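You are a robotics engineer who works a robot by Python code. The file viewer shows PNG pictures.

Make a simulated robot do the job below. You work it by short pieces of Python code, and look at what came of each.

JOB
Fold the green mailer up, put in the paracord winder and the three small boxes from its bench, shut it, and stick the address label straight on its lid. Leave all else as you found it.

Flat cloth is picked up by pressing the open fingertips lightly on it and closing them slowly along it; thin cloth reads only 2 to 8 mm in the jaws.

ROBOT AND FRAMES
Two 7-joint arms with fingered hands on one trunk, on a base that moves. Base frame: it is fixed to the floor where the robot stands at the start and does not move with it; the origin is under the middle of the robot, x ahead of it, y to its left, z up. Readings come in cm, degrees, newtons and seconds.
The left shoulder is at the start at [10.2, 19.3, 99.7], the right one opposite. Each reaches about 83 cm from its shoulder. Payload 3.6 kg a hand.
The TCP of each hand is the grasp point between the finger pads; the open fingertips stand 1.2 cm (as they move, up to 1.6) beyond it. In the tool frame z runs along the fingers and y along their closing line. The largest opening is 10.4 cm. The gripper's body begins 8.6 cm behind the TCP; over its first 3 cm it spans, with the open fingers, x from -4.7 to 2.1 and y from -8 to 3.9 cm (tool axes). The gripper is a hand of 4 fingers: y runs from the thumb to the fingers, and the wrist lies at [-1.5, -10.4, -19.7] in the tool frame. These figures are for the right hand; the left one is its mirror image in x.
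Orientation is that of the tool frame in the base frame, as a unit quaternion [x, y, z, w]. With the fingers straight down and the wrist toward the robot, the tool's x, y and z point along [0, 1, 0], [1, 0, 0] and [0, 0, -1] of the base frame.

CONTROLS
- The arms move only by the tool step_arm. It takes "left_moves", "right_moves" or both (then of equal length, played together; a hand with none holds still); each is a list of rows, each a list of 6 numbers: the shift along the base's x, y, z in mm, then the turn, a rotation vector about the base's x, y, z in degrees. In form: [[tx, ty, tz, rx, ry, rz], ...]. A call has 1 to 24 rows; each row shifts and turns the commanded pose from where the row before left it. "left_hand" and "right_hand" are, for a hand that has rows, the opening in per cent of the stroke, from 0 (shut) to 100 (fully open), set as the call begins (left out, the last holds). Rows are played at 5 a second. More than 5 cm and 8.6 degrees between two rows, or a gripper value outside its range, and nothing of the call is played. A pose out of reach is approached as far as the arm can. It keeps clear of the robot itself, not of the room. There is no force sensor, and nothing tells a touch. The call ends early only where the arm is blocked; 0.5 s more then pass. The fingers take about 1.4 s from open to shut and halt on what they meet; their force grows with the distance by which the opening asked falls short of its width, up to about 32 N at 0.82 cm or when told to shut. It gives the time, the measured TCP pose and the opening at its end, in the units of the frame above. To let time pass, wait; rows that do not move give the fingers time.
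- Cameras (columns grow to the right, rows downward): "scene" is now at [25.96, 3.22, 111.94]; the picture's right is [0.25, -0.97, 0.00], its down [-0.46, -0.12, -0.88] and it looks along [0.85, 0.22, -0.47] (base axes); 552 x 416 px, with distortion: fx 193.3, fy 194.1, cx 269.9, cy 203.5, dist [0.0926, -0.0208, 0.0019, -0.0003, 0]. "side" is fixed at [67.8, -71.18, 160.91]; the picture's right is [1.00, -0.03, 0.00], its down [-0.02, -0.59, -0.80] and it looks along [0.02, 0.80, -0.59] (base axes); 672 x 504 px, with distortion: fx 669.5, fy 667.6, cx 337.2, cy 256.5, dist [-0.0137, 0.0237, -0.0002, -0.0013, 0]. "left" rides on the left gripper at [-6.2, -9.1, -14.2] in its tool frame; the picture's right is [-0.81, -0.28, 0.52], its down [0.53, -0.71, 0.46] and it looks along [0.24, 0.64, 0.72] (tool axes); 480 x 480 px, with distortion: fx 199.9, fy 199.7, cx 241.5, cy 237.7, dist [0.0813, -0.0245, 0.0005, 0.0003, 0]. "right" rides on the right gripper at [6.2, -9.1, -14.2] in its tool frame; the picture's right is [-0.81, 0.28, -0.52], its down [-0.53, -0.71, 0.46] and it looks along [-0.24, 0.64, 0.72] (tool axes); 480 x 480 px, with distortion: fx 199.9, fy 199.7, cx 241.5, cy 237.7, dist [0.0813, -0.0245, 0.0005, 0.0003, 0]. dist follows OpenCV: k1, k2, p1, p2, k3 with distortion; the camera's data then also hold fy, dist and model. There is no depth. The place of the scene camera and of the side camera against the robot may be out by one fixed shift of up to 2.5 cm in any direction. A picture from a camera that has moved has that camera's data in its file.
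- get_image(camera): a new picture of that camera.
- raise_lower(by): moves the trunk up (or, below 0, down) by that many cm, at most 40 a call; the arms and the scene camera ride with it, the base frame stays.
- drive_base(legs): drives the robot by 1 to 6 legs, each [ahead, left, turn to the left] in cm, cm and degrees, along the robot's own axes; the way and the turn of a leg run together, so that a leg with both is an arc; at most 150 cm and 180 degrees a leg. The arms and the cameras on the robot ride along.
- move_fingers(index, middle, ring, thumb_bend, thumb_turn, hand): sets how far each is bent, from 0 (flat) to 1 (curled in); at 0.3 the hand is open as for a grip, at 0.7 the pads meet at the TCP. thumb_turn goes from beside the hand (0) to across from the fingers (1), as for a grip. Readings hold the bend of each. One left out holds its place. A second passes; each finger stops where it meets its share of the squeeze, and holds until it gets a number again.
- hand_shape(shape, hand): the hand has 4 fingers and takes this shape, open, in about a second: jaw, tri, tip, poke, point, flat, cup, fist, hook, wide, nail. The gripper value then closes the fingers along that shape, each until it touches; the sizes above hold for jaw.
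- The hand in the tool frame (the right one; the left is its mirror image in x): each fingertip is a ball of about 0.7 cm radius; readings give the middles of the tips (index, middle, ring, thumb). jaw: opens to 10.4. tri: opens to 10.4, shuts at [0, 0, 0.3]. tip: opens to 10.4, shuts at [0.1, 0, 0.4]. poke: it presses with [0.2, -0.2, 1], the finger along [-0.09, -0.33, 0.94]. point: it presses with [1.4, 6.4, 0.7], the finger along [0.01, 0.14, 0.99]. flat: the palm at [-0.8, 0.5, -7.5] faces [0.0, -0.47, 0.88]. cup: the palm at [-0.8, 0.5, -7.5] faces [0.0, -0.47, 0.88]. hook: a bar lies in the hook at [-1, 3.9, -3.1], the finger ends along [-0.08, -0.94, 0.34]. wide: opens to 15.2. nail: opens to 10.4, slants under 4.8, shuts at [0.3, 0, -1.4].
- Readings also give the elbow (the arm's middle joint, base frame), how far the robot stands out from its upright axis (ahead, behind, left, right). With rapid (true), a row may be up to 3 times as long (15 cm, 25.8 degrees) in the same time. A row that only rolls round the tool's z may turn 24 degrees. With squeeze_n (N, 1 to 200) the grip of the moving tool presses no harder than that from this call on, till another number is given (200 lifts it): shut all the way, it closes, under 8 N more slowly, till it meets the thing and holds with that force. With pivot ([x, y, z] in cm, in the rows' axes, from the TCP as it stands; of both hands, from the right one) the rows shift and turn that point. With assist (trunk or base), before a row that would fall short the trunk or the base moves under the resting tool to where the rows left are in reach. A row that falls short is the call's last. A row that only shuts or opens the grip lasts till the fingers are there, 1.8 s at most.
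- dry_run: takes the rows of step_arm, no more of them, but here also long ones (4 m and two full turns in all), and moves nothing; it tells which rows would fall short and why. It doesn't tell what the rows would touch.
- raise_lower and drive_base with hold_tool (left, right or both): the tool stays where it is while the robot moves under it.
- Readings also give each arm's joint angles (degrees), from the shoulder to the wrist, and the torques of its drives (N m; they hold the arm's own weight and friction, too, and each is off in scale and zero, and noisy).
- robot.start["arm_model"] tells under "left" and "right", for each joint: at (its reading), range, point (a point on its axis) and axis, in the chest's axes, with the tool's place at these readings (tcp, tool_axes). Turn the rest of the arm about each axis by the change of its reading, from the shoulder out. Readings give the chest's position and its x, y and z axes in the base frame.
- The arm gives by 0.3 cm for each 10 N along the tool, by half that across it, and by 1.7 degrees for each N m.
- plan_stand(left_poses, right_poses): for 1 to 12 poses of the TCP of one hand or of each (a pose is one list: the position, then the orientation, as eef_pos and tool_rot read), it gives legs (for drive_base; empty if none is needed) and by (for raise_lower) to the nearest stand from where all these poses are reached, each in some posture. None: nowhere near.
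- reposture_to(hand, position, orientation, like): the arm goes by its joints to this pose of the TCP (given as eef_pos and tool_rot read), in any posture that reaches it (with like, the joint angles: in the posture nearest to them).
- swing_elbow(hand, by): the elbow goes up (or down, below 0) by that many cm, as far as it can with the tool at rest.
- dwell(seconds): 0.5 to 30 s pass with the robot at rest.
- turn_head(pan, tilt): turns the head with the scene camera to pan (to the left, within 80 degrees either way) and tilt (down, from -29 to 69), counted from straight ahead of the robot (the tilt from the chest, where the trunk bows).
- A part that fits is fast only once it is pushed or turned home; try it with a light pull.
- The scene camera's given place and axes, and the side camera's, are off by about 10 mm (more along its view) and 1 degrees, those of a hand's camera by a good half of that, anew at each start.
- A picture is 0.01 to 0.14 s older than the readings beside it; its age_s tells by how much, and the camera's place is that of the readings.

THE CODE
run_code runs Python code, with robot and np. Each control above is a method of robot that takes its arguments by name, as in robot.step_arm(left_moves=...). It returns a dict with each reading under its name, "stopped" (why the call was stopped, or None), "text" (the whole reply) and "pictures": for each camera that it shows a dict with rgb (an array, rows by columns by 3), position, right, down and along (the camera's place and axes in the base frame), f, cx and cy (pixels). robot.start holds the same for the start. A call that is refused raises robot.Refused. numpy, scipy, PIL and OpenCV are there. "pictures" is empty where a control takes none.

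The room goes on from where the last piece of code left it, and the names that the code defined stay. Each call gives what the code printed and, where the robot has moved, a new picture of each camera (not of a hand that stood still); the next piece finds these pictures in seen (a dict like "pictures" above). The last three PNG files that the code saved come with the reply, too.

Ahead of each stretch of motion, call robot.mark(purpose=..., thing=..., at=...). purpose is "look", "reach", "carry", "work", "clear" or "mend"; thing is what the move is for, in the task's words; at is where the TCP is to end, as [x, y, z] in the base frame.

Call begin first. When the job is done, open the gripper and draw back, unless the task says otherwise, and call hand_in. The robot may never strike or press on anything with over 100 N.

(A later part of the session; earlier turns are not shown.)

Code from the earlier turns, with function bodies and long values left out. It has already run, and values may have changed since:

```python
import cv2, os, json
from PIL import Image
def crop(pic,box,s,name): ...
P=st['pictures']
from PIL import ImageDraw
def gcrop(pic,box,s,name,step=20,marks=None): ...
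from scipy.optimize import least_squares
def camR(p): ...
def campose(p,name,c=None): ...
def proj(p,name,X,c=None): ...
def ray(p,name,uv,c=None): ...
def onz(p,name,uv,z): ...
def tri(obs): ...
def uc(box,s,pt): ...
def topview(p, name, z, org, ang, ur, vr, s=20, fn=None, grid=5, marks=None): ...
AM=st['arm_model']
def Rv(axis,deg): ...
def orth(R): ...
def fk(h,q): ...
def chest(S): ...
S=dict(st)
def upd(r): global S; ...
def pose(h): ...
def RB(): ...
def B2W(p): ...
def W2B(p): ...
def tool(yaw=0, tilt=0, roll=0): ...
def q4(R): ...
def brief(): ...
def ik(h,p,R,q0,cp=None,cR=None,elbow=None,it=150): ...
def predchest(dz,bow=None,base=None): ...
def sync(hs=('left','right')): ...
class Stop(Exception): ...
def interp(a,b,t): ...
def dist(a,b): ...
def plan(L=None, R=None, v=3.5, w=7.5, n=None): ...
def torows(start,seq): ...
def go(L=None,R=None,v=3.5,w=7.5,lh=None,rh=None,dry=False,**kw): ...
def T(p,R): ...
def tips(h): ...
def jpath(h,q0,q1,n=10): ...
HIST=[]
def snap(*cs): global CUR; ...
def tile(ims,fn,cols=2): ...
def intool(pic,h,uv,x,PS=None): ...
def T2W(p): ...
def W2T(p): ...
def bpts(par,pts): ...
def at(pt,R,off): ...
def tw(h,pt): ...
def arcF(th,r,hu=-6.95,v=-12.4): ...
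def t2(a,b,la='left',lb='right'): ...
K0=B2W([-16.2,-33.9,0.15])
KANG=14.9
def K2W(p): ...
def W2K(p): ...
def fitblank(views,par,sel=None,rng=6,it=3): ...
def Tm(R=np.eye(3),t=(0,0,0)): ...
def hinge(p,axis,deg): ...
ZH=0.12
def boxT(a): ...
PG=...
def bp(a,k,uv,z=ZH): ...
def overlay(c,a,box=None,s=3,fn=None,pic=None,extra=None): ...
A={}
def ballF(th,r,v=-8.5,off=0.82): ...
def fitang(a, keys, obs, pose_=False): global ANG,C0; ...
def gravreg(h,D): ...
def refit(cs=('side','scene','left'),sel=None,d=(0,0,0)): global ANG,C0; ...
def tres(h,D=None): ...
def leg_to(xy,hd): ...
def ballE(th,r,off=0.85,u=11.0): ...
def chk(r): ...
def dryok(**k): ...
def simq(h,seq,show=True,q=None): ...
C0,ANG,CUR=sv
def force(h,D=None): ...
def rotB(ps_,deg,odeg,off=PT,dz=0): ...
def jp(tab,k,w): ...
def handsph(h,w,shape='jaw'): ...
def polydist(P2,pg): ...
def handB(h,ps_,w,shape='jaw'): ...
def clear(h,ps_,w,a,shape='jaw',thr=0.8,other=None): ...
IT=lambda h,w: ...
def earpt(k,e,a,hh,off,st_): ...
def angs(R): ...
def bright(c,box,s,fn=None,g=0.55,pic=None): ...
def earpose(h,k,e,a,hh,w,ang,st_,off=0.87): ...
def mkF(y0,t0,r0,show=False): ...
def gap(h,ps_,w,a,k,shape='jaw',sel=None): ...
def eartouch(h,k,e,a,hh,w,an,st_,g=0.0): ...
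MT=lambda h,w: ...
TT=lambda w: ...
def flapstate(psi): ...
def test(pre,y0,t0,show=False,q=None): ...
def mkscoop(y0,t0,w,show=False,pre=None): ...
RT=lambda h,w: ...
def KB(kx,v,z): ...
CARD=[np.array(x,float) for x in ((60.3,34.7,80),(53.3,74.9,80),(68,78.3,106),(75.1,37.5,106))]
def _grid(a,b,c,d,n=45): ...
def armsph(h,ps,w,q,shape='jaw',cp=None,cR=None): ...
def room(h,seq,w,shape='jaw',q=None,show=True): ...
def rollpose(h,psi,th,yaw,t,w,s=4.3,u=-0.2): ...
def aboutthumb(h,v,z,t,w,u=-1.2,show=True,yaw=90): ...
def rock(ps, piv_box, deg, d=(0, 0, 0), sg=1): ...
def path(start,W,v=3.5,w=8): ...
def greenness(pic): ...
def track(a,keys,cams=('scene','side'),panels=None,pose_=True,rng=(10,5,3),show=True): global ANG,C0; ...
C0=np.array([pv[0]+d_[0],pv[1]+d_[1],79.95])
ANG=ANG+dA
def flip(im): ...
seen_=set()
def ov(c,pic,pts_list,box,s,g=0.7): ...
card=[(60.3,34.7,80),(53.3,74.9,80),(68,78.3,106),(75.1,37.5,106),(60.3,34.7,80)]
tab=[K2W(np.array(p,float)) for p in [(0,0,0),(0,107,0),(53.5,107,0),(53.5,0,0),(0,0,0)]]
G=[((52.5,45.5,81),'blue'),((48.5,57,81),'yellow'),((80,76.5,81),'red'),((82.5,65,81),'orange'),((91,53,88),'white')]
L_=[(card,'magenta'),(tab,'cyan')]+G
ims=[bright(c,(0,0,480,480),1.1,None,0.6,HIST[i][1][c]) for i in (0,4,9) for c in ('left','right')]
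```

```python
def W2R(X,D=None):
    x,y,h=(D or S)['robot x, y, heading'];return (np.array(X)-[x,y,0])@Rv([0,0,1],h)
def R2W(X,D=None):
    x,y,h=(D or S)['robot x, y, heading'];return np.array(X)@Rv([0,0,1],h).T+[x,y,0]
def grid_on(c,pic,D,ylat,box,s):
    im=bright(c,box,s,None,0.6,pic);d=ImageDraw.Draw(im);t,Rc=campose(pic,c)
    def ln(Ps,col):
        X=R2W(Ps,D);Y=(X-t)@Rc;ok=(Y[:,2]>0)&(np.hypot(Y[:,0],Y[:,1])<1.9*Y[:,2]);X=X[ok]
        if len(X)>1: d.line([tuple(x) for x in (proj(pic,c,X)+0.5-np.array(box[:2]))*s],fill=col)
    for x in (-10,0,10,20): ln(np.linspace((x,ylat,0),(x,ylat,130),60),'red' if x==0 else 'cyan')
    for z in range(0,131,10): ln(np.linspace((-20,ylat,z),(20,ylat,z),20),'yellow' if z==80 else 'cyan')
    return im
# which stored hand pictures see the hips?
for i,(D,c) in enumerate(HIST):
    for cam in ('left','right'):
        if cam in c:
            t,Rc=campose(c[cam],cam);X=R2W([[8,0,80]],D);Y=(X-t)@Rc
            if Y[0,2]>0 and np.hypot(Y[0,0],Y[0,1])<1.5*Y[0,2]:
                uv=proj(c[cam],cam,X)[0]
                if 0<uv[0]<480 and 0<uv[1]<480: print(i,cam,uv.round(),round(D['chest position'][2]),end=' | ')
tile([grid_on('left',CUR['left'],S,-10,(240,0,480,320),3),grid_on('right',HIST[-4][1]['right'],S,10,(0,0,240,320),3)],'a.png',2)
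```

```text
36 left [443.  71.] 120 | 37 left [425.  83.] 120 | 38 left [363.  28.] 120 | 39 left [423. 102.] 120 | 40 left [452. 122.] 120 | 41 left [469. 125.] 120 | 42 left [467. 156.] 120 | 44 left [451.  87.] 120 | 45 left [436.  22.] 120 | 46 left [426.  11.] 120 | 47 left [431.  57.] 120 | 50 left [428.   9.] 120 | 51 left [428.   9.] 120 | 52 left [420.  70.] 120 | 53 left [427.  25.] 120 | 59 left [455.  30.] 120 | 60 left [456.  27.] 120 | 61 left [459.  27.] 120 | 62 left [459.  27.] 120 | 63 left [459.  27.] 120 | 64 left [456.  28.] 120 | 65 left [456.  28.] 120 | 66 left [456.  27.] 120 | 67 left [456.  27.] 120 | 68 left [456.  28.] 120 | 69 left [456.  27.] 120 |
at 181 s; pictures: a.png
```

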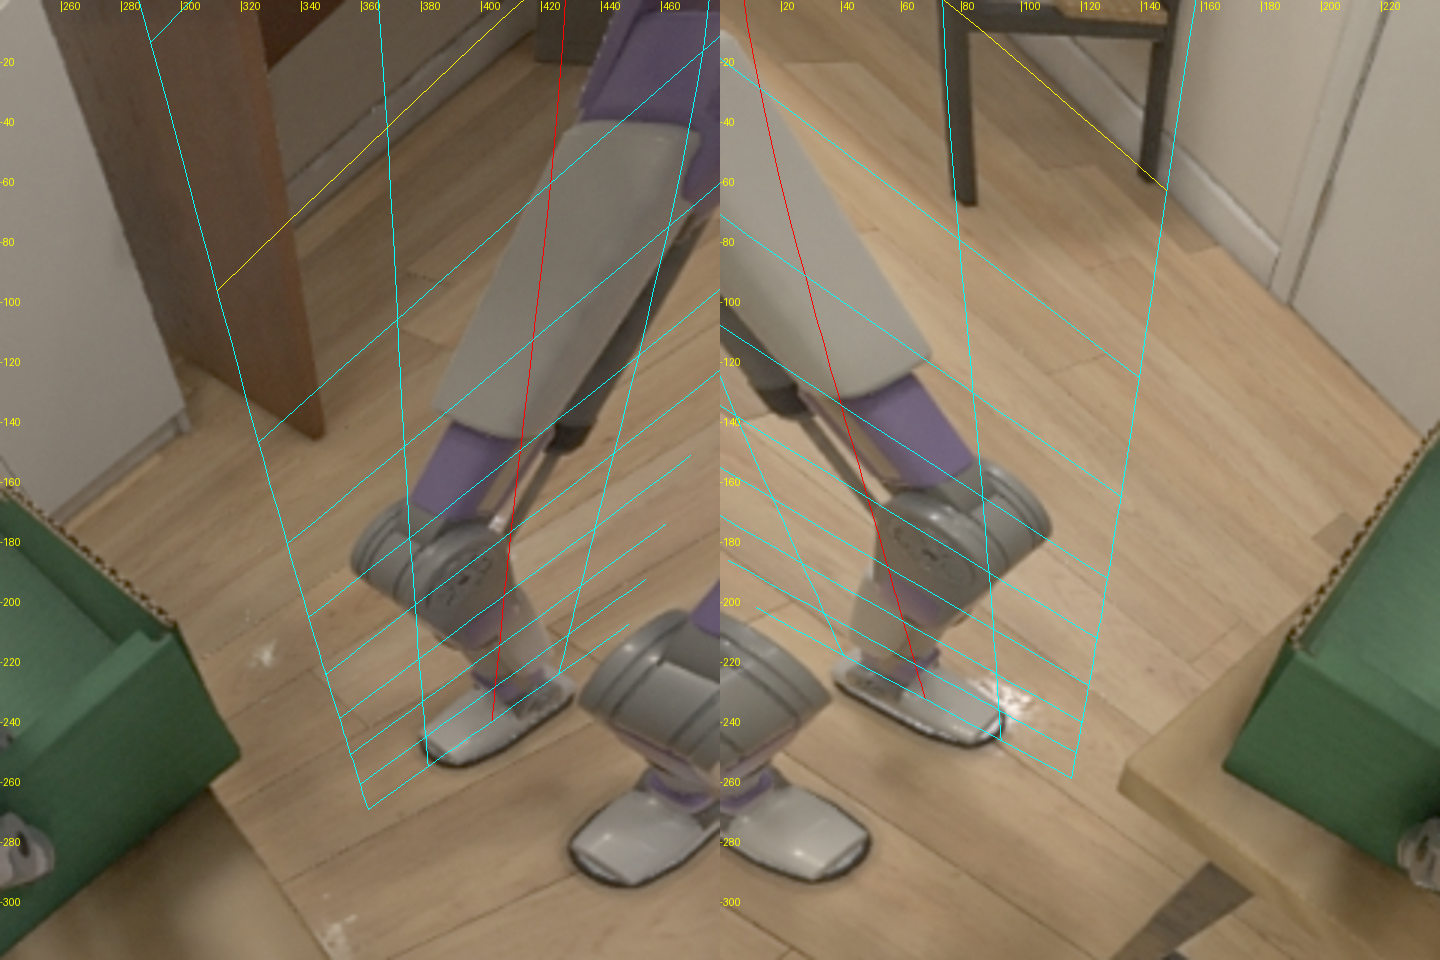

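```python
tile([grid_on('left',HIST[42][1]['left'],HIST[42][0],0,(240,0,480,320),3),grid_on('left',HIST[40][1]['left'],HIST[40][0],0,(240,0,480,320),3)],'a.png',2)
# shelf
pic=CUR['right']
ov('right',pic,[([K2W(np.array(p,float)) for p in [(x,5,z-80),(x,101,z-80)]],col) for x,z,col in [(5,0,'cyan'),(15,20,'red'),(15,30,'yellow')]],(0,0,480,480),2).save('b.png')
```

```text
at 181 s; pictures: a.png, b.png
```

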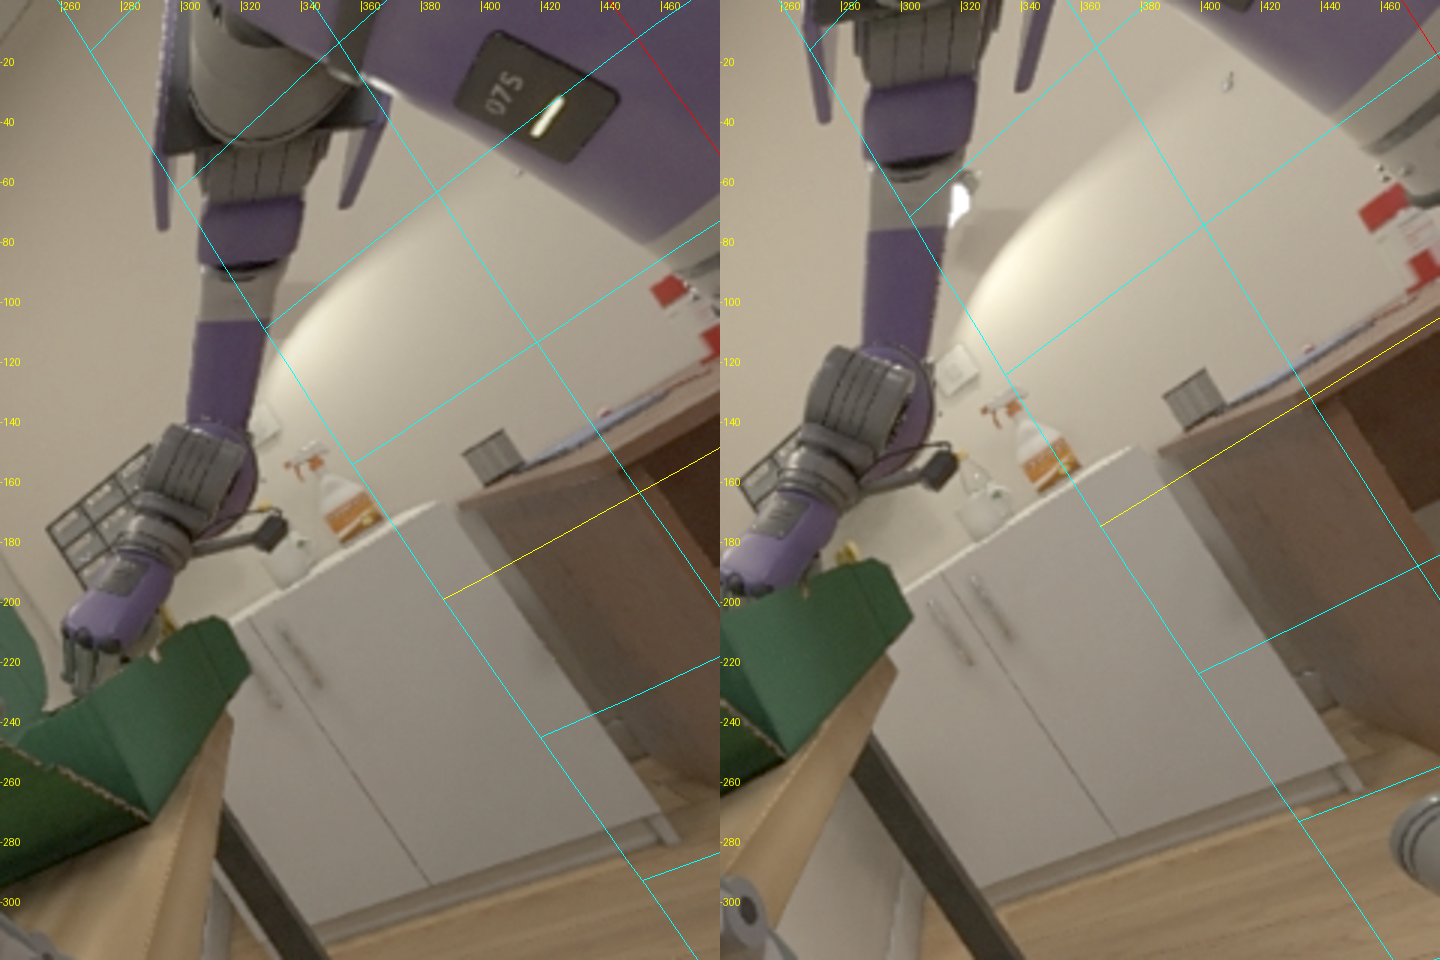

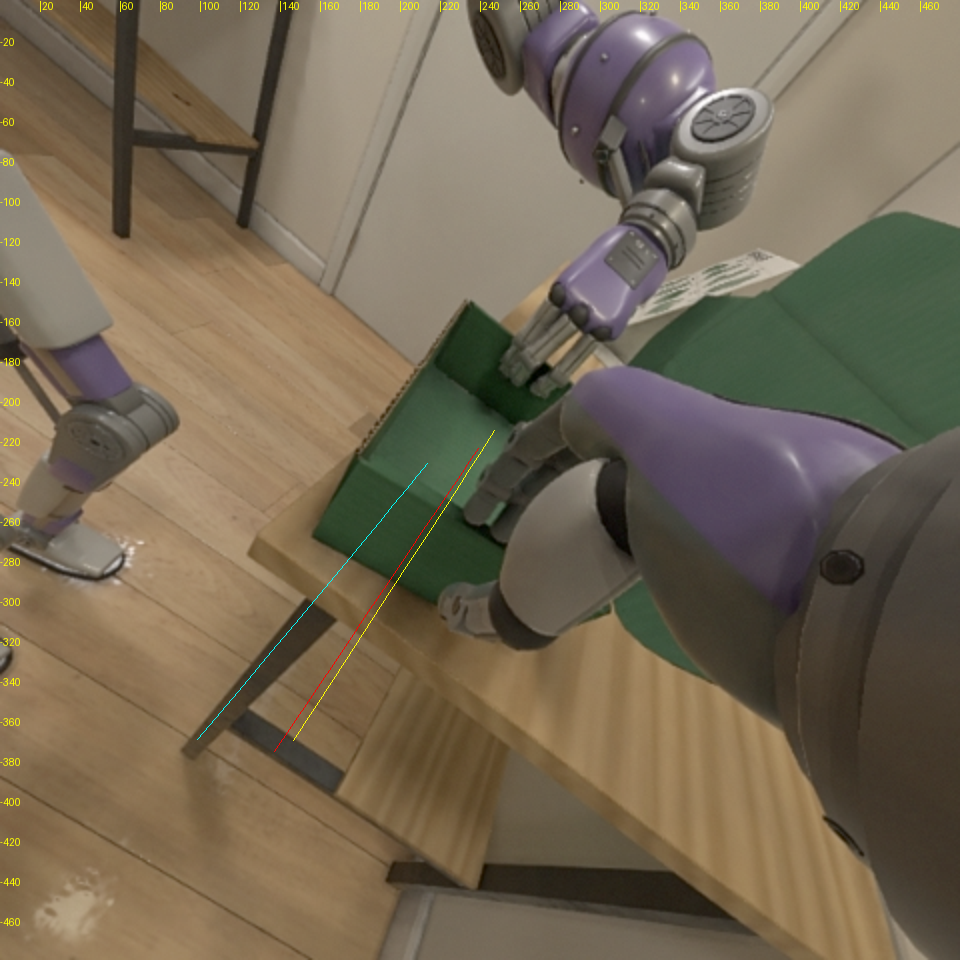

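```python
st=np.stack([c['side']['rgb'] for D,c in HIST if 'side' in c]+[P['side']['rgb']])
med=np.median(st,0);m=(np.abs(st-med).max(-1)<14)[...,None];avg=(st*m).sum(0)/np.maximum(m.sum(0),1)
SAVG=dict(P['side'],rgb=avg.clip(0,255).astype(np.uint8))
bright('side',(335,145,470,240),11,'a.png',0.6,SAVG)
bright('side',(210,185,285,262),13,'b.png',0.7,P['side'])
st=np.stack([c['scene']['rgb'] for D,c in HIST[-6:] if 'scene' in c])
bright('scene',(75,100,175,160),14,'c.png',0.6,dict(CUR['scene'],rgb=st.mean(0).astype(np.uint8)))
```

```text
at 181 s; pictures: a.png, b.png, c.png
```

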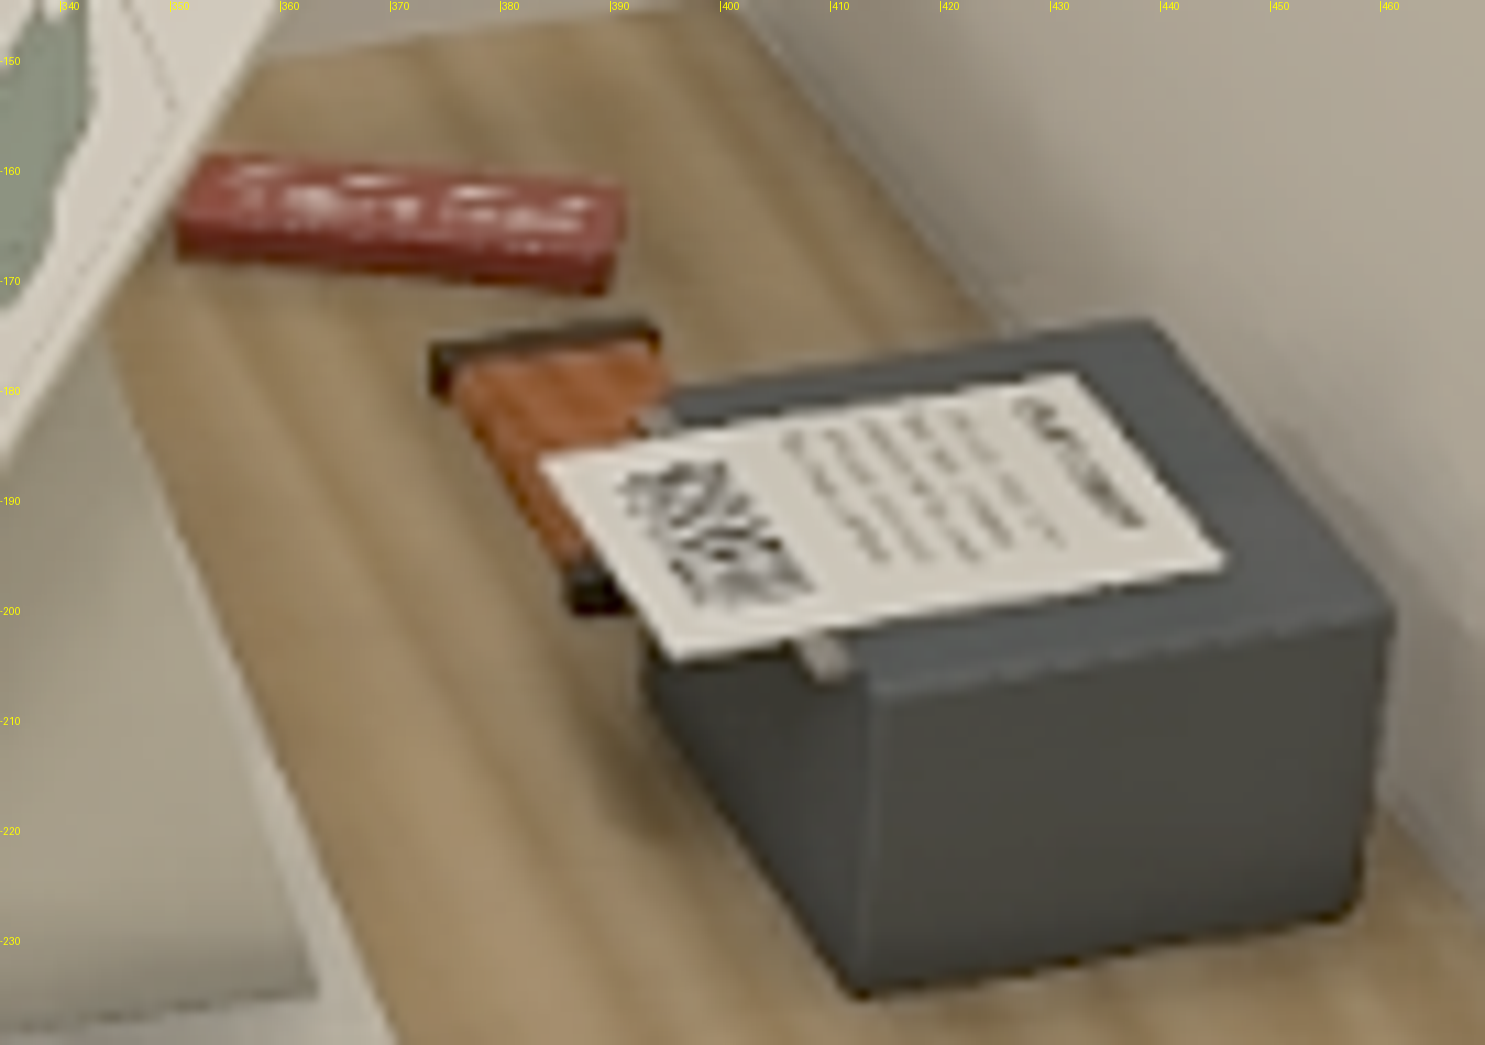

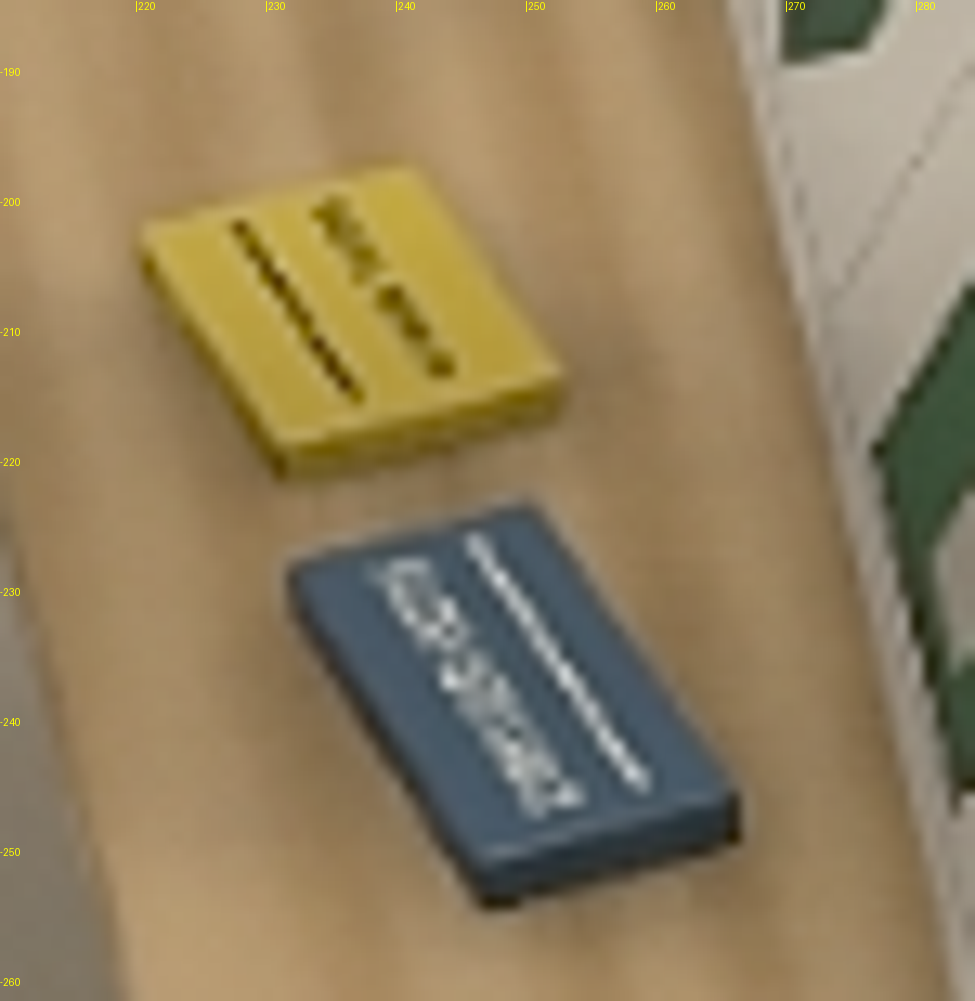

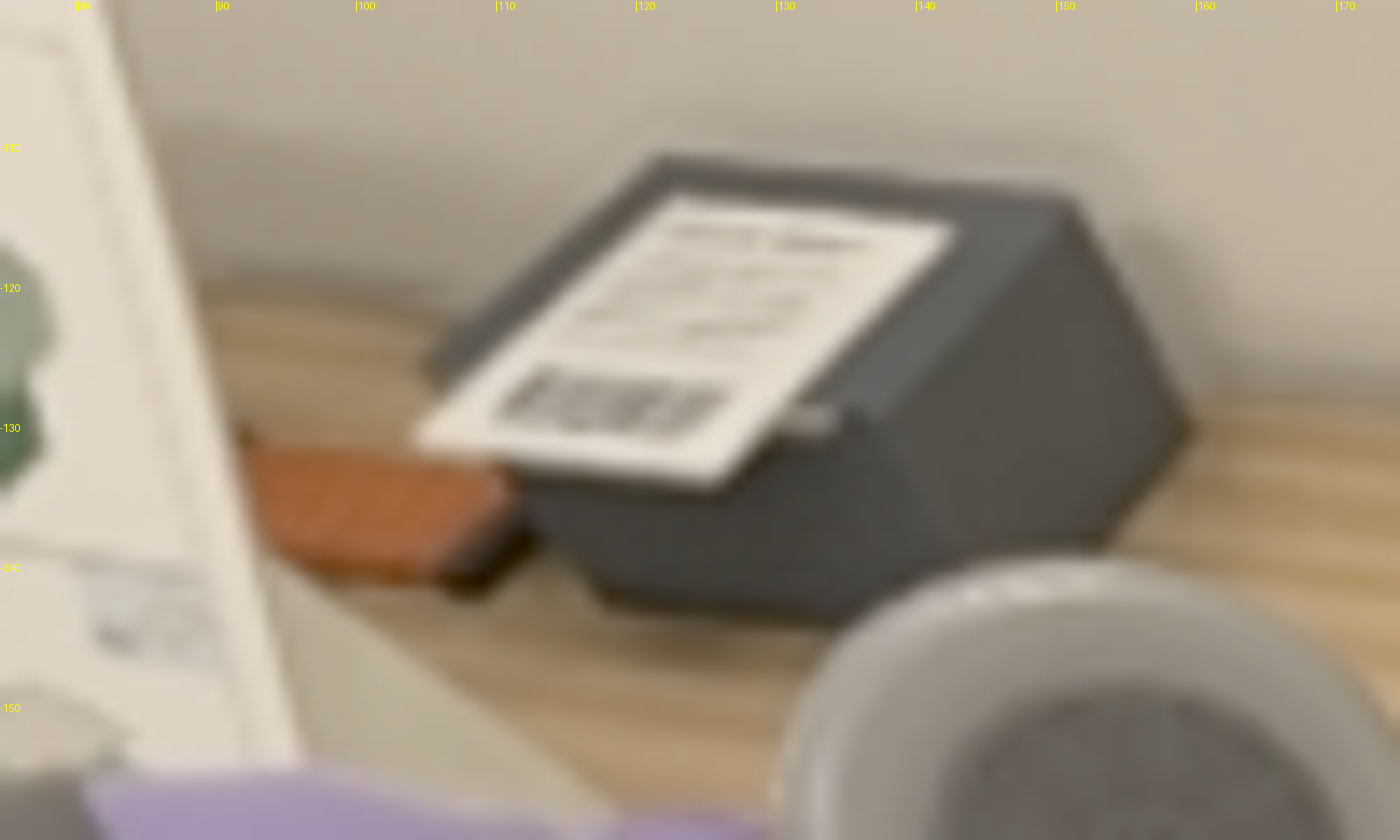

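```python
def u_(box,s,x,y): return np.array([x/s+box[0]-0.5,y/s+box[1]-0.5])
ba=(335,145);bb=(210,185);bc=(75,100)
SC=CUR['scene'];SD=P['side']
def corner(g,sx,sy,top):
    x,y,a,l,w,h=g;R=Rv([0,0,1],a)
    return K2W(np.array([x,y,0.05])+R@np.array([sx*l/2,sy*w/2,h*top]))
def fitbox(g0,obs,prior=None):
    g0=np.array(g0,float)
    def res(g):
        r=[proj(p,c,corner(g,*k)[None])[0]-uv for p,c,k,uv in obs]
        r=np.concatenate(r)
        return np.r_[r,(g-g0)*(prior if prior is not None else 0.01)]
    s=least_squares(res,g0);return s.x.round(2),np.abs(s.fun[:-6]).max().round(2)
# long axis angle a in K frame; sx along long axis
yel=[(SD,'side',(1,1,1),u_(bb,13,138,226)),(SD,'side',(1,-1,1),u_(bb,13,410,162)),(SD,'side',(-1,-1,1),u_(bb,13,568,378)),(SD,'side',(-1,1,1),u_(bb,13,280,448)),(SD,'side',(-1,1,0),u_(bb,13,283,482)),(SD,'side',(-1,-1,0),u_(bb,13,565,412))]
blu=[(SD,'side',(1,1,1),u_(bb,13,285,568)),(SD,'side',(1,-1,1),u_(bb,13,530,498)),(SD,'side',(-1,-1,1),u_(bb,13,738,792)),(SD,'side',(-1,1,1),u_(bb,13,482,868)),(SD,'side',(-1,1,0),u_(bb,13,484,912)),(SD,'side',(-1,-1,0),u_(bb,13,740,838))]
red=[(SD,'side',(1,1,1),u_(ba,11,626,187)),(SD,'side',(1,-1,1),u_(ba,11,610,255)),(SD,'side',(1,-1,0),u_(ba,11,607,296)),(SD,'side',(-1,-1,1),u_(ba,11,175,218)),(SD,'side',(-1,-1,0),u_(ba,11,176,258)),(SD,'side',(-1,1,1),u_(ba,11,203,152))]
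win=[(SD,'side',(1,1,1),u_(ba,11,428,342)),(SD,'side',(1,-1,1),u_(ba,11,655,318)),(SD,'side',(1,1,0),u_(ba,11,430,392)),(SD,'side',(-1,1,0),u_(ba,11,572,618)),(SD,'side',(-1,1,1),u_(ba,11,570,568)),(SC,'scene',(-1,1,0),u_(bc,14,482,602))]
dis=[(SD,'side',(-1,-1,0),u_(ba,11,856,1002)),(SD,'side',(1,-1,0),u_(ba,11,1360,916)),(SD,'side',(1,-1,1),u_(ba,11,1396,604)),(SD,'side',(-1,-1,1),u_(ba,11,875,695)),(SD,'side',(1,1,1),u_(ba,11,1147,315)),(SD,'side',(-1,1,0),u_(ba,11,640,695)),
 (SC,'scene',(1,1,1),u_(bc,14,655,153)),(SC,'scene',(1,-1,1),u_(bc,14,1072,198)),(SC,'scene',(1,-1,0),u_(bc,14,1195,430)),(SC,'scene',(-1,1,0),u_(bc,14,605,608)),(SC,'scene',(-1,1,1),u_(bc,14,420,365))]
lab=[(SD,'side',(-1,1,1),u_(ba,11,535,460)),(SD,'side',(1,1,1),u_(ba,11,1072,372)),(SD,'side',(1,-1,1),u_(ba,11,1230,567)),(SD,'side',(-1,-1,1),u_(ba,11,672,665)),
 (SC,'scene',(-1,1,1),u_(bc,14,405,440)),(SC,'scene',(1,1,1),u_(bc,14,675,194)),(SC,'scene',(1,-1,1),u_(bc,14,958,226)),(SC,'scene',(-1,-1,1),u_(bc,14,720,485))]
GD={}
for n,g0,o in (('yellow',(6,87,95,8,6,1),yel),('blue',(7,75,95,10,4.5,1.3),blu),('red',(42,98,-20,11,4,1.5),red),('winder',(41,86,90,11,6,1.5),win),('disp',(46,72,0,12,12,7),dis),('label',(43,72,0,12,8,7),lab)):
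    GD[n],e=fitbox(g0,o);print(n,GD[n],e)
```

```text
yellow [ 6.12 86.74 99.25  7.88  5.05  0.68] 0.3
blue [ 6.64 74.36 99.94  9.39  4.32  0.89] 0.26
red [ 41.69  97.41 -26.8    9.79   3.25   1.02] 0.24
winder [42.56 85.89 88.67  9.75  5.17  1.19] 0.31
disp [45.6  72.08  0.57 10.67 11.71  7.13] 0.5
label [42.61 71.99  0.28 11.52  7.79  7.33] 0.67
at 181 s; pictures: none, as the robot has not moved
```

```python
SD=P['side']
for n,uv in dict(foot_br=(378,257),foot_fr=(286,267.5),strut_br=(363.5,235),strut_fr=(302,241.5)).items(): print(n,W2K(onz(SD,'side',np.array(uv,float),80.2)[0]).round(1))
# other views of the card's back
def Kp(*p): return K2W(np.array(p,float))
best=[]
for i,(D,c) in enumerate(HIST):
    for cam in ('left','right'):
        if cam in c:
            t,Rc=campose(c[cam],cam);X=Kp(28,70,8)[None];Y=(X-t)@Rc
            if Y[0,2]>0 and np.hypot(Y[0,0],Y[0,1])<1.5*Y[0,2]:
                uv=proj(c[cam],cam,X)[0]
                if 20<uv[0]<460 and 20<uv[1]<460: best.append((i,cam,uv.round(),W2K(t).round()))
for b in best: print(b)
bright('side',(275,120,400,280),7,'a.png',0.8,SAVG)
```

```text
foot_br [30.7 60.6  0.3]
foot_fr [12.  62.5  0.3]
strut_br [30.3 69.   0.3]
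strut_fr [17.2 70.3  0.3]
(1, 'right', array([194., 100.]), array([-19.,  12.,  17.]))
(2, 'right', array([194., 100.]), array([-19.,  12.,  17.]))
(9, 'right', array([214.,  45.]), array([-24.,  -1.,  21.]))
(10, 'right', array([214.,  45.]), array([-24.,  -1.,  21.]))
(11, 'right', array([141.,  54.]), array([-13.,  16.,  14.]))
(23, 'right', array([235., 155.]), array([ 12., -15.,   6.]))
(24, 'right', array([310., 121.]), array([12.,  1., 13.]))
(25, 'right', array([325., 137.]), array([14., -6., 18.]))
(26, 'right', array([350., 121.]), array([15., -6., 20.]))
(27, 'right', array([305.,  56.]), array([-6.,  2., 12.]))
(28, 'right', array([295.,  67.]), array([-8.,  1.,  9.]))
(29, 'right', array([295.,  67.]), array([-8.,  1.,  9.]))
(30, 'right', array([295.,  66.]), array([-8.,  1.,  8.]))
(31, 'left', array([ 36., 304.]), array([-6., 14., 14.]))
(31, 'right', array([295.,  64.]), array([-7.,  1.,  8.]))
(32, 'right', array([295.,  64.]), array([-7.,  1.,  8.]))
(33, 'right', array([295.,  64.]), array([-7.,  1.,  8.]))
(34, 'right', array([295.,  64.]), array([-7.,  1.,  8.]))
(35, 'right', array([295.,  64.]), array([-7.,  1.,  8.]))
(36, 'right', array([296.,  65.]), array([-7.,  1.,  9.]))
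(37, 'right', array([295.,  72.]), array([-9.,  1.,  9.]))
(38, 'right', array([295.,  71.]), array([-9.,  1.,  9.]))
(39, 'right', array([294.,  71.]), array([-9.,  1.,  9.]))
(40, 'right', array([294.,  72.]), array([-9.,  1.,  8.]))
(41, 'right', array([296.,  71.]), array([-9.,  1.,  9.]))
(42, 'right', array([296.,  71.]), array([-9.,  1.,  9.]))
(43, 'right', array([296.,  70.]), array([-9.,  1.,  9.]))
(44, 'right', array([296.,  70.]), array([-9.,  1.,  9.]))
(45, 'right', array([296.,  70.]), array([-9.,  1.,  9.]))
(46, 'right', array([295.,  71.]), array([-9.,  1.,  9.]))
(47, 'right', array([296.,  70.]), array([-9.,  1.,  9.]))
(48, 'right', array([296.,  70.]), array([-9.,  1.,  9.]))
(49, 'right', array([296.,  70.]), array([-9.,  1.,  9.]))
(50, 'right', array([296.,  70.]), array([-9.,  1.,  9.]))
(51, 'right', array([296.,  70.]), array([-9.,  1.,  9.]))
(52, 'right', array([296.,  70.]), array([-9.,  1.,  9.]))
(53, 'right', array([296.,  71.]), array([-9.,  1.,  9.]))
(59, 'right', array([216., 190.]), array([ -6., -31.,  -3.]))
(60, 'right', array([220., 247.]), array([ -1., -22.,  10.]))
(61, 'right', array([258., 261.]), array([  3., -15.,  11.]))
(62, 'right', array([376., 157.]), array([ 3., -7., 18.]))
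(63, 'right', array([387., 145.]), array([ 3., -7., 18.]))
(64, 'right', array([340., 181.]), array([  4., -11.,  15.]))
(65, 'right', array([340., 181.]), array([  4., -11.,  15.]))
(66, 'right', array([400., 138.]), array([ 3., -7., 18.]))
(67, 'right', array([383., 150.]), array([ 3., -8., 16.]))
(68, 'right', array([384., 149.]), array([ 3., -8., 16.]))
(69, 'right', array([342., 177.]), array([  4., -12.,  21.]))
at 181 s; pictures: a.png
```

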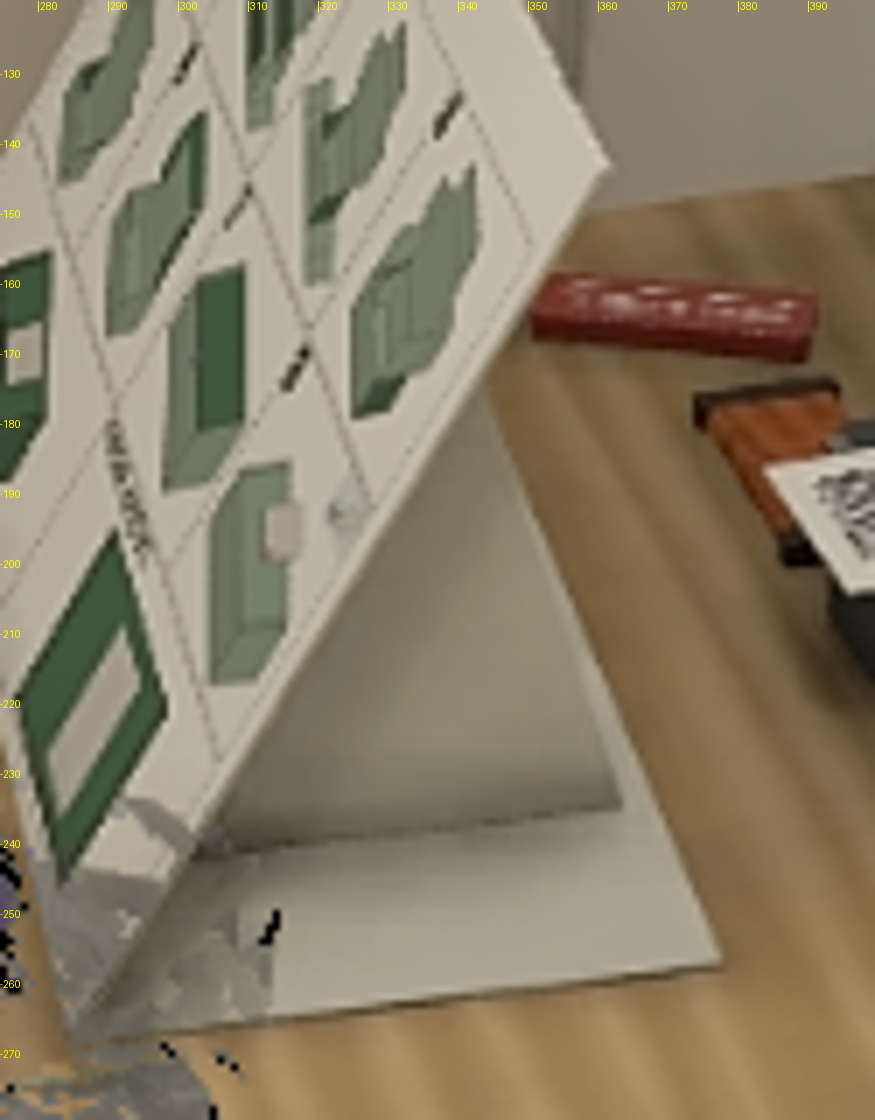

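```python
RK=Rv([0,0,1],KANG)
cb1=W2K(np.array([60.3,34.7,80.]));cb2=W2K(np.array([53.3,74.9,80.]))
ey=(cb2-cb1);ey[2]=0;LC=np.linalg.norm(ey);ey/=LC;ex=np.array([ey[1],-ey[0],0])
def segd(p,a,b):
    a=np.array(a,float);b=np.array(b,float);t=np.clip((p-a)@(b-a)/((b-a)@(b-a)),0,1);return np.linalg.norm(p-a-t[:,None]*(b-a),axis=1)
def boxd(k,g,z0=0):
    x,y,a,l,w,h=g;p=(k-[x,y,(h+z0)/2])@Rv([0,0,1],a);q=np.abs(p)-[l/2,w/2,(h-z0)/2]
    return np.linalg.norm(np.maximum(q,0),axis=1)+np.minimum(q.max(1),0)
def obst(k):
    l=np.c_[(k-cb1)@ex,(k-cb1)@ey,k[:,2]];p=l[:,[0,2]]
    dy=np.maximum(np.maximum(-l[:,1],l[:,1]-LC-0.5),0)
    o={'card':np.hypot(segd(p,(0,0),(15.2,26.2)),dy)-0.3}
    o['strut']=np.hypot(polydist(p,[(0,0),(17.8,0),(13.5,23)]),np.maximum(np.maximum(7.5-l[:,1],l[:,1]-LC+7.5),0))
    o['foot']=np.hypot(np.hypot(np.maximum(np.maximum(-l[:,0],l[:,0]-19),0),dy),np.maximum(l[:,2]-0.4,0))
    o['disp']=boxd(k,GD['disp']);o['label']=boxd(k,GD['label'],7.2)
    o['wall']=54-k[:,0]
    o['table']=boxd(k,(26.6,53.5,0,53.9,107,0.05),-3.5)
    return o
def toolK(yaw,tilt=0,roll=0): return tool(yaw+KANG-ANG,tilt,roll)
def chest_at(x,y,hd,z):  # K stand, heading in K
    b=np.interp(z,[101,120.36,128.9,131.3],[38.07,25.8,14.2,9]);cx=np.interp(z,[101,120.36,128.9,131.3],[8.63,4.3,1.1,0])
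    Rh=Rv([0,0,1],hd+KANG);p=Kp(x,y,0);p[2]=z
    return p+Rh@[cx,0,0],Rh@Rv([0,1,0],b)
m=AM['left'];PT=np.array(m['point'])
pp,RR,pts,ax=fk('left',np.array(m['at']));print(np.linalg.norm(pts[3]-pts[1]),np.linalg.norm(pts[5]-pts[3]),RR.T@(pts[5]-pp),RR.T@(pts[6]-pp))
def arm_s(Sh,El,Wr):
    ts=np.linspace(0.15,1,8);c=[Wr*(1-t)+El*t for t in ts];r=list(np.interp(ts,[0,0.3,0.55,1],[5,5.5,6.8,6]))
    tu=np.linspace(0.2,1,5);c+=[El*(1-t)+Sh*t for t in tu];r+=[5.5,6.5,7.5,8,8]
    return ['fore']*8+['upper']*5,np.array(c),np.array(r)
def armclear(h,ps,w,Sh,El,Wr,shape='jaw',skip=('table',)):
    n,c,r=handsph(h,w,shape);c=ps[0]+c@ps[1].T;n2,c2,r2=arm_s(Sh,El,Wr);n=n+n2;k=W2K(np.r_[c,c2]);r=np.r_[r,r2]
    o=obst(k);out={}
    for key,d in o.items():
        d=d-r
        if key in skip: d=np.where(np.array([x.startswith(('idx','mid','ring','th')) for x in n]),99,d)
        out[key]=(d.min(),n[d.argmin()])
    return out
import itertools,time
def search(item,hands,stands,yaws,tilts,rolls,offs=(0,)):
    g=GD[item];res=[]
    for h in hands:
        sg=1 if h=='left' else -1
        for yaw,tl,ro,of in itertools.product(yaws,tilts,rolls,offs):
            R=toolK(g[2]+yaw,tl,ro);p=K2W(np.array([g[0],g[1],1.1])+Rv([0,0,1],g[2])@[of,0,0]);ps=(p,R)
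            Wr=p+R@[1.5*sg,-10.4,-19.7]
            n,c,r=handsph(h,g[4]+2.5);o=obst(W2K(p+c@R.T));d0=min((d-r).min() for k,d in o.items() if k!='table')
            if d0<1.5: continue
            for st in stands:
                cp,cR=chest_at(*st);Sh=cp+cR@[2,19.26*sg,0];L=np.linalg.norm(Wr-Sh)
                if not 28<L<56.5: continue
                a=(31.3**2-27.5**2+L*L)/(2*L);rr=np.sqrt(31.3**2-a*a);e=(Wr-Sh)/L
                up=np.array([0,0,1.])-e*e[2];up/=np.linalg.norm(up);out=np.cross(up,e)*sg
                for sw in (0,25,50,75,100):
                    El=Sh+a*e+rr*(up*np.cos(np.radians(sw))+out*np.sin(np.radians(sw)))
                    n2,c2,r2=arm_s(Sh,El,Wr);o=obst(W2K(c2));d=min((d-r2).min() for d in o.values())
                    if d>1.5: res.append((min(d,d0),d0,d,h,yaw,tl,ro,of,st,sw,L,El))
    return sorted(res,key=lambda x:-x[0])
t0=time.time()
stands=[(x,y,hd,z) for x in (-8,) for y in (60,70,80,90,100) for hd in (0,) for z in (120.36,126)]
RS={}
for it in ('winder','red'):
    RS[it]=search(it,('left','right'),stands,(90,-90),(-15,0),(-30,-15,0,15,30))
    print(it,len(RS[it]),time.time()-t0)
    for r_ in RS[it][:14]: print([round(x,1) if isinstance(x,float) else x for x in r_[:-1]])
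```

```text
31.33692071662434 28.95123658844299 [  1.5  -10.44 -19.72] [  1.5   -7.13 -15.33]
winder 8 0.3293266296386719
[np.float64(1.5), np.float64(1.5), np.float64(2.3), 'right', 90, -15, -30, 0, (-8, 80, 0, 120.36), 0, np.float64(54.9)]
[np.float64(1.5), np.float64(1.5), np.float64(2.6), 'right', 90, -15, -30, 0, (-8, 80, 0, 120.36), 25, np.float64(54.9)]
[np.float64(1.5), np.float64(1.5), np.float64(1.7), 'right', 90, -15, -30, 0, (-8, 80, 0, 120.36), 50, np.float64(54.9)]
[np.float64(1.5), np.float64(1.5), np.float64(3.6), 'right', 90, -15, -30, 0, (-8, 90, 0, 120.36), 0, np.float64(53.0)]
[np.float64(1.5), np.float64(1.5), np.float64(3.4), 'right', 90, -15, -30, 0, (-8, 90, 0, 120.36), 25, np.float64(53.0)]
[np.float64(1.5), np.float64(1.5), np.float64(2.0), 'right', 90, -15, -30, 0, (-8, 90, 0, 120.36), 50, np.float64(53.0)]
[np.float64(1.5), np.float64(1.5), np.float64(3.5), 'right', 90, -15, -30, 0, (-8, 100, 0, 120.36), 0, np.float64(52.9)]
[np.float64(1.5), np.float64(1.5), np.float64(2.8), 'right', 90, -15, -30, 0, (-8, 100, 0, 120.36), 25, np.float64(52.9)]
red 136 0.7879397869110107
[np.float64(4.6), np.float64(4.6), np.float64(4.6), 'left', -90, 0, 15, 0, (-8, 80, 0, 120.36), 75, np.float64(49.7)]
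[np.float64(4.6), np.float64(4.6), np.float64(5.1), 'left', -90, 0, 15, 0, (-8, 90, 0, 120.36), 25, np.float64(48.9)]
[np.float64(4.6), np.float64(4.6), np.float64(6.3), 'left', -90, 0, 15, 0, (-8, 90, 0, 120.36), 50, np.float64(48.9)]
[np.float64(4.6), np.float64(4.6), np.float64(7.0), 'left', -90, 0, 15, 0, (-8, 90, 0, 120.36), 75, np.float64(48.9)]
[np.float64(4.6), np.float64(4.6), np.float64(7.1), 'left', -90, 0, 15, 0, (-8, 90, 0, 120.36), 100, np.float64(48.9)]
[np.float64(4.6), np.float64(4.6), np.float64(5.0), 'left', -90, 0, 15, 0, (-8, 90, 0, 126), 50, np.float64(53.3)]
[np.float64(4.6), np.float64(4.6), np.float64(5.4), 'left', -90, 0, 15, 0, (-8, 90, 0, 126), 75, np.float64(53.3)]
[np.float64(4.6), np.float64(4.6), np.float64(5.3), 'left', -90, 0, 15, 0, (-8, 90, 0, 126), 100, np.float64(53.3)]
[np.float64(4.6), np.float64(4.6), np.float64(6.1), 'left', -90, 0, 15, 0, (-8, 100, 0, 120.36), 25, np.float64(50.1)]
[np.float64(4.6), np.float64(4.6), np.float64(7.5), 'left', -90, 0, 15, 0, (-8, 100, 0, 120.36), 50, np.float64(50.1)]
[np.float64(4.6), np.float64(4.6), np.float64(8.0), 'left', -90, 0, 15, 0, (-8, 100, 0, 120.36), 75, np.float64(50.1)]
[np.float64(4.6), np.float64(4.6), np.float64(8.3), 'left', -90, 0, 15, 0, (-8, 100, 0, 120.36), 100, np.float64(50.1)]
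[np.float64(4.6), np.float64(4.6), np.float64(5.0), 'left', -90, 0, 15, 0, (-8, 100, 0, 126), 25, np.float64(54.4)]
[np.float64(4.6), np.float64(4.6), np.float64(6.1), 'left', -90, 0, 15, 0, (-8, 100, 0, 126), 50, np.float64(54.4)]
at 181 s; pictures: none, as the robot has not moved
```

```python
print(PG['wL'],PG['tuck'],PG['lid'],PG['B'],PG['eFL'],PG['eBL'],ZH)
# rectify the standing lid from the scene camera
def rect(pic,c,k,ur,vr,s,a=None):
    a=a or A
    us=np.arange(ur[1],ur[0],-1/s);vs=np.arange(vr[1],vr[0],-1/s);uu,vv=np.meshgrid(us,vs,indexing='ij')
    X=B2W(bp(a,k,np.c_[uu.ravel(),vv.ravel()]));uv=proj(pic,c,X).reshape(len(us),len(vs),2).astype(np.float32)
    im=Image.fromarray(cv2.remap((255*(pic['rgb']/255.)**0.6).astype(np.uint8),uv[...,0],uv[...,1],cv2.INTER_CUBIC));d=ImageDraw.Draw(im)
    for kk in ('lid','tuck','wL','wR','B'):
        pg=list(PG[kk])+[PG[kk][0]];d.line([((vr[1]-v)*s,(ur[1]-u)*s) for u,v in pg],fill='magenta')
    return im
rect(CUR['scene'],'scene','lid',(7,38),(-19,19),25).save('a.png')
rect(CUR['side'],'side','lid',(7,38),(-19,19),25).save('b.png')
```

```text
[(14.9, 10.45), (15.7, 12.6), (17.3, 14.4), (21, 16.8), (26.1, 16.8), (28.3, 10.45)] [(29, -10), (34, -10), (35.15, -9.5), (35.6, -8.3), (35.6, 8.3), (35.15, 9.5), (34, 10), (29, 10)] [(14.65, -10.45), (29, -10.45), (29, 10.45), (14.65, 10.45)] [(7.4, -11.2), (14.65, -11.2), (14.65, 11.2), (7.4, 11.2)] [(-7.65, 11.2), (-14.4, 11.2), (-14.05, 15.9), (-12.85, 18.2), (-7.65, 18.2)] [(7.65, 11.2), (14.4, 11.2), (14.05, 15.9), (12.85, 18.2), (7.65, 18.2)] 0.12
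at 181 s; pictures: a.png, b.png
```

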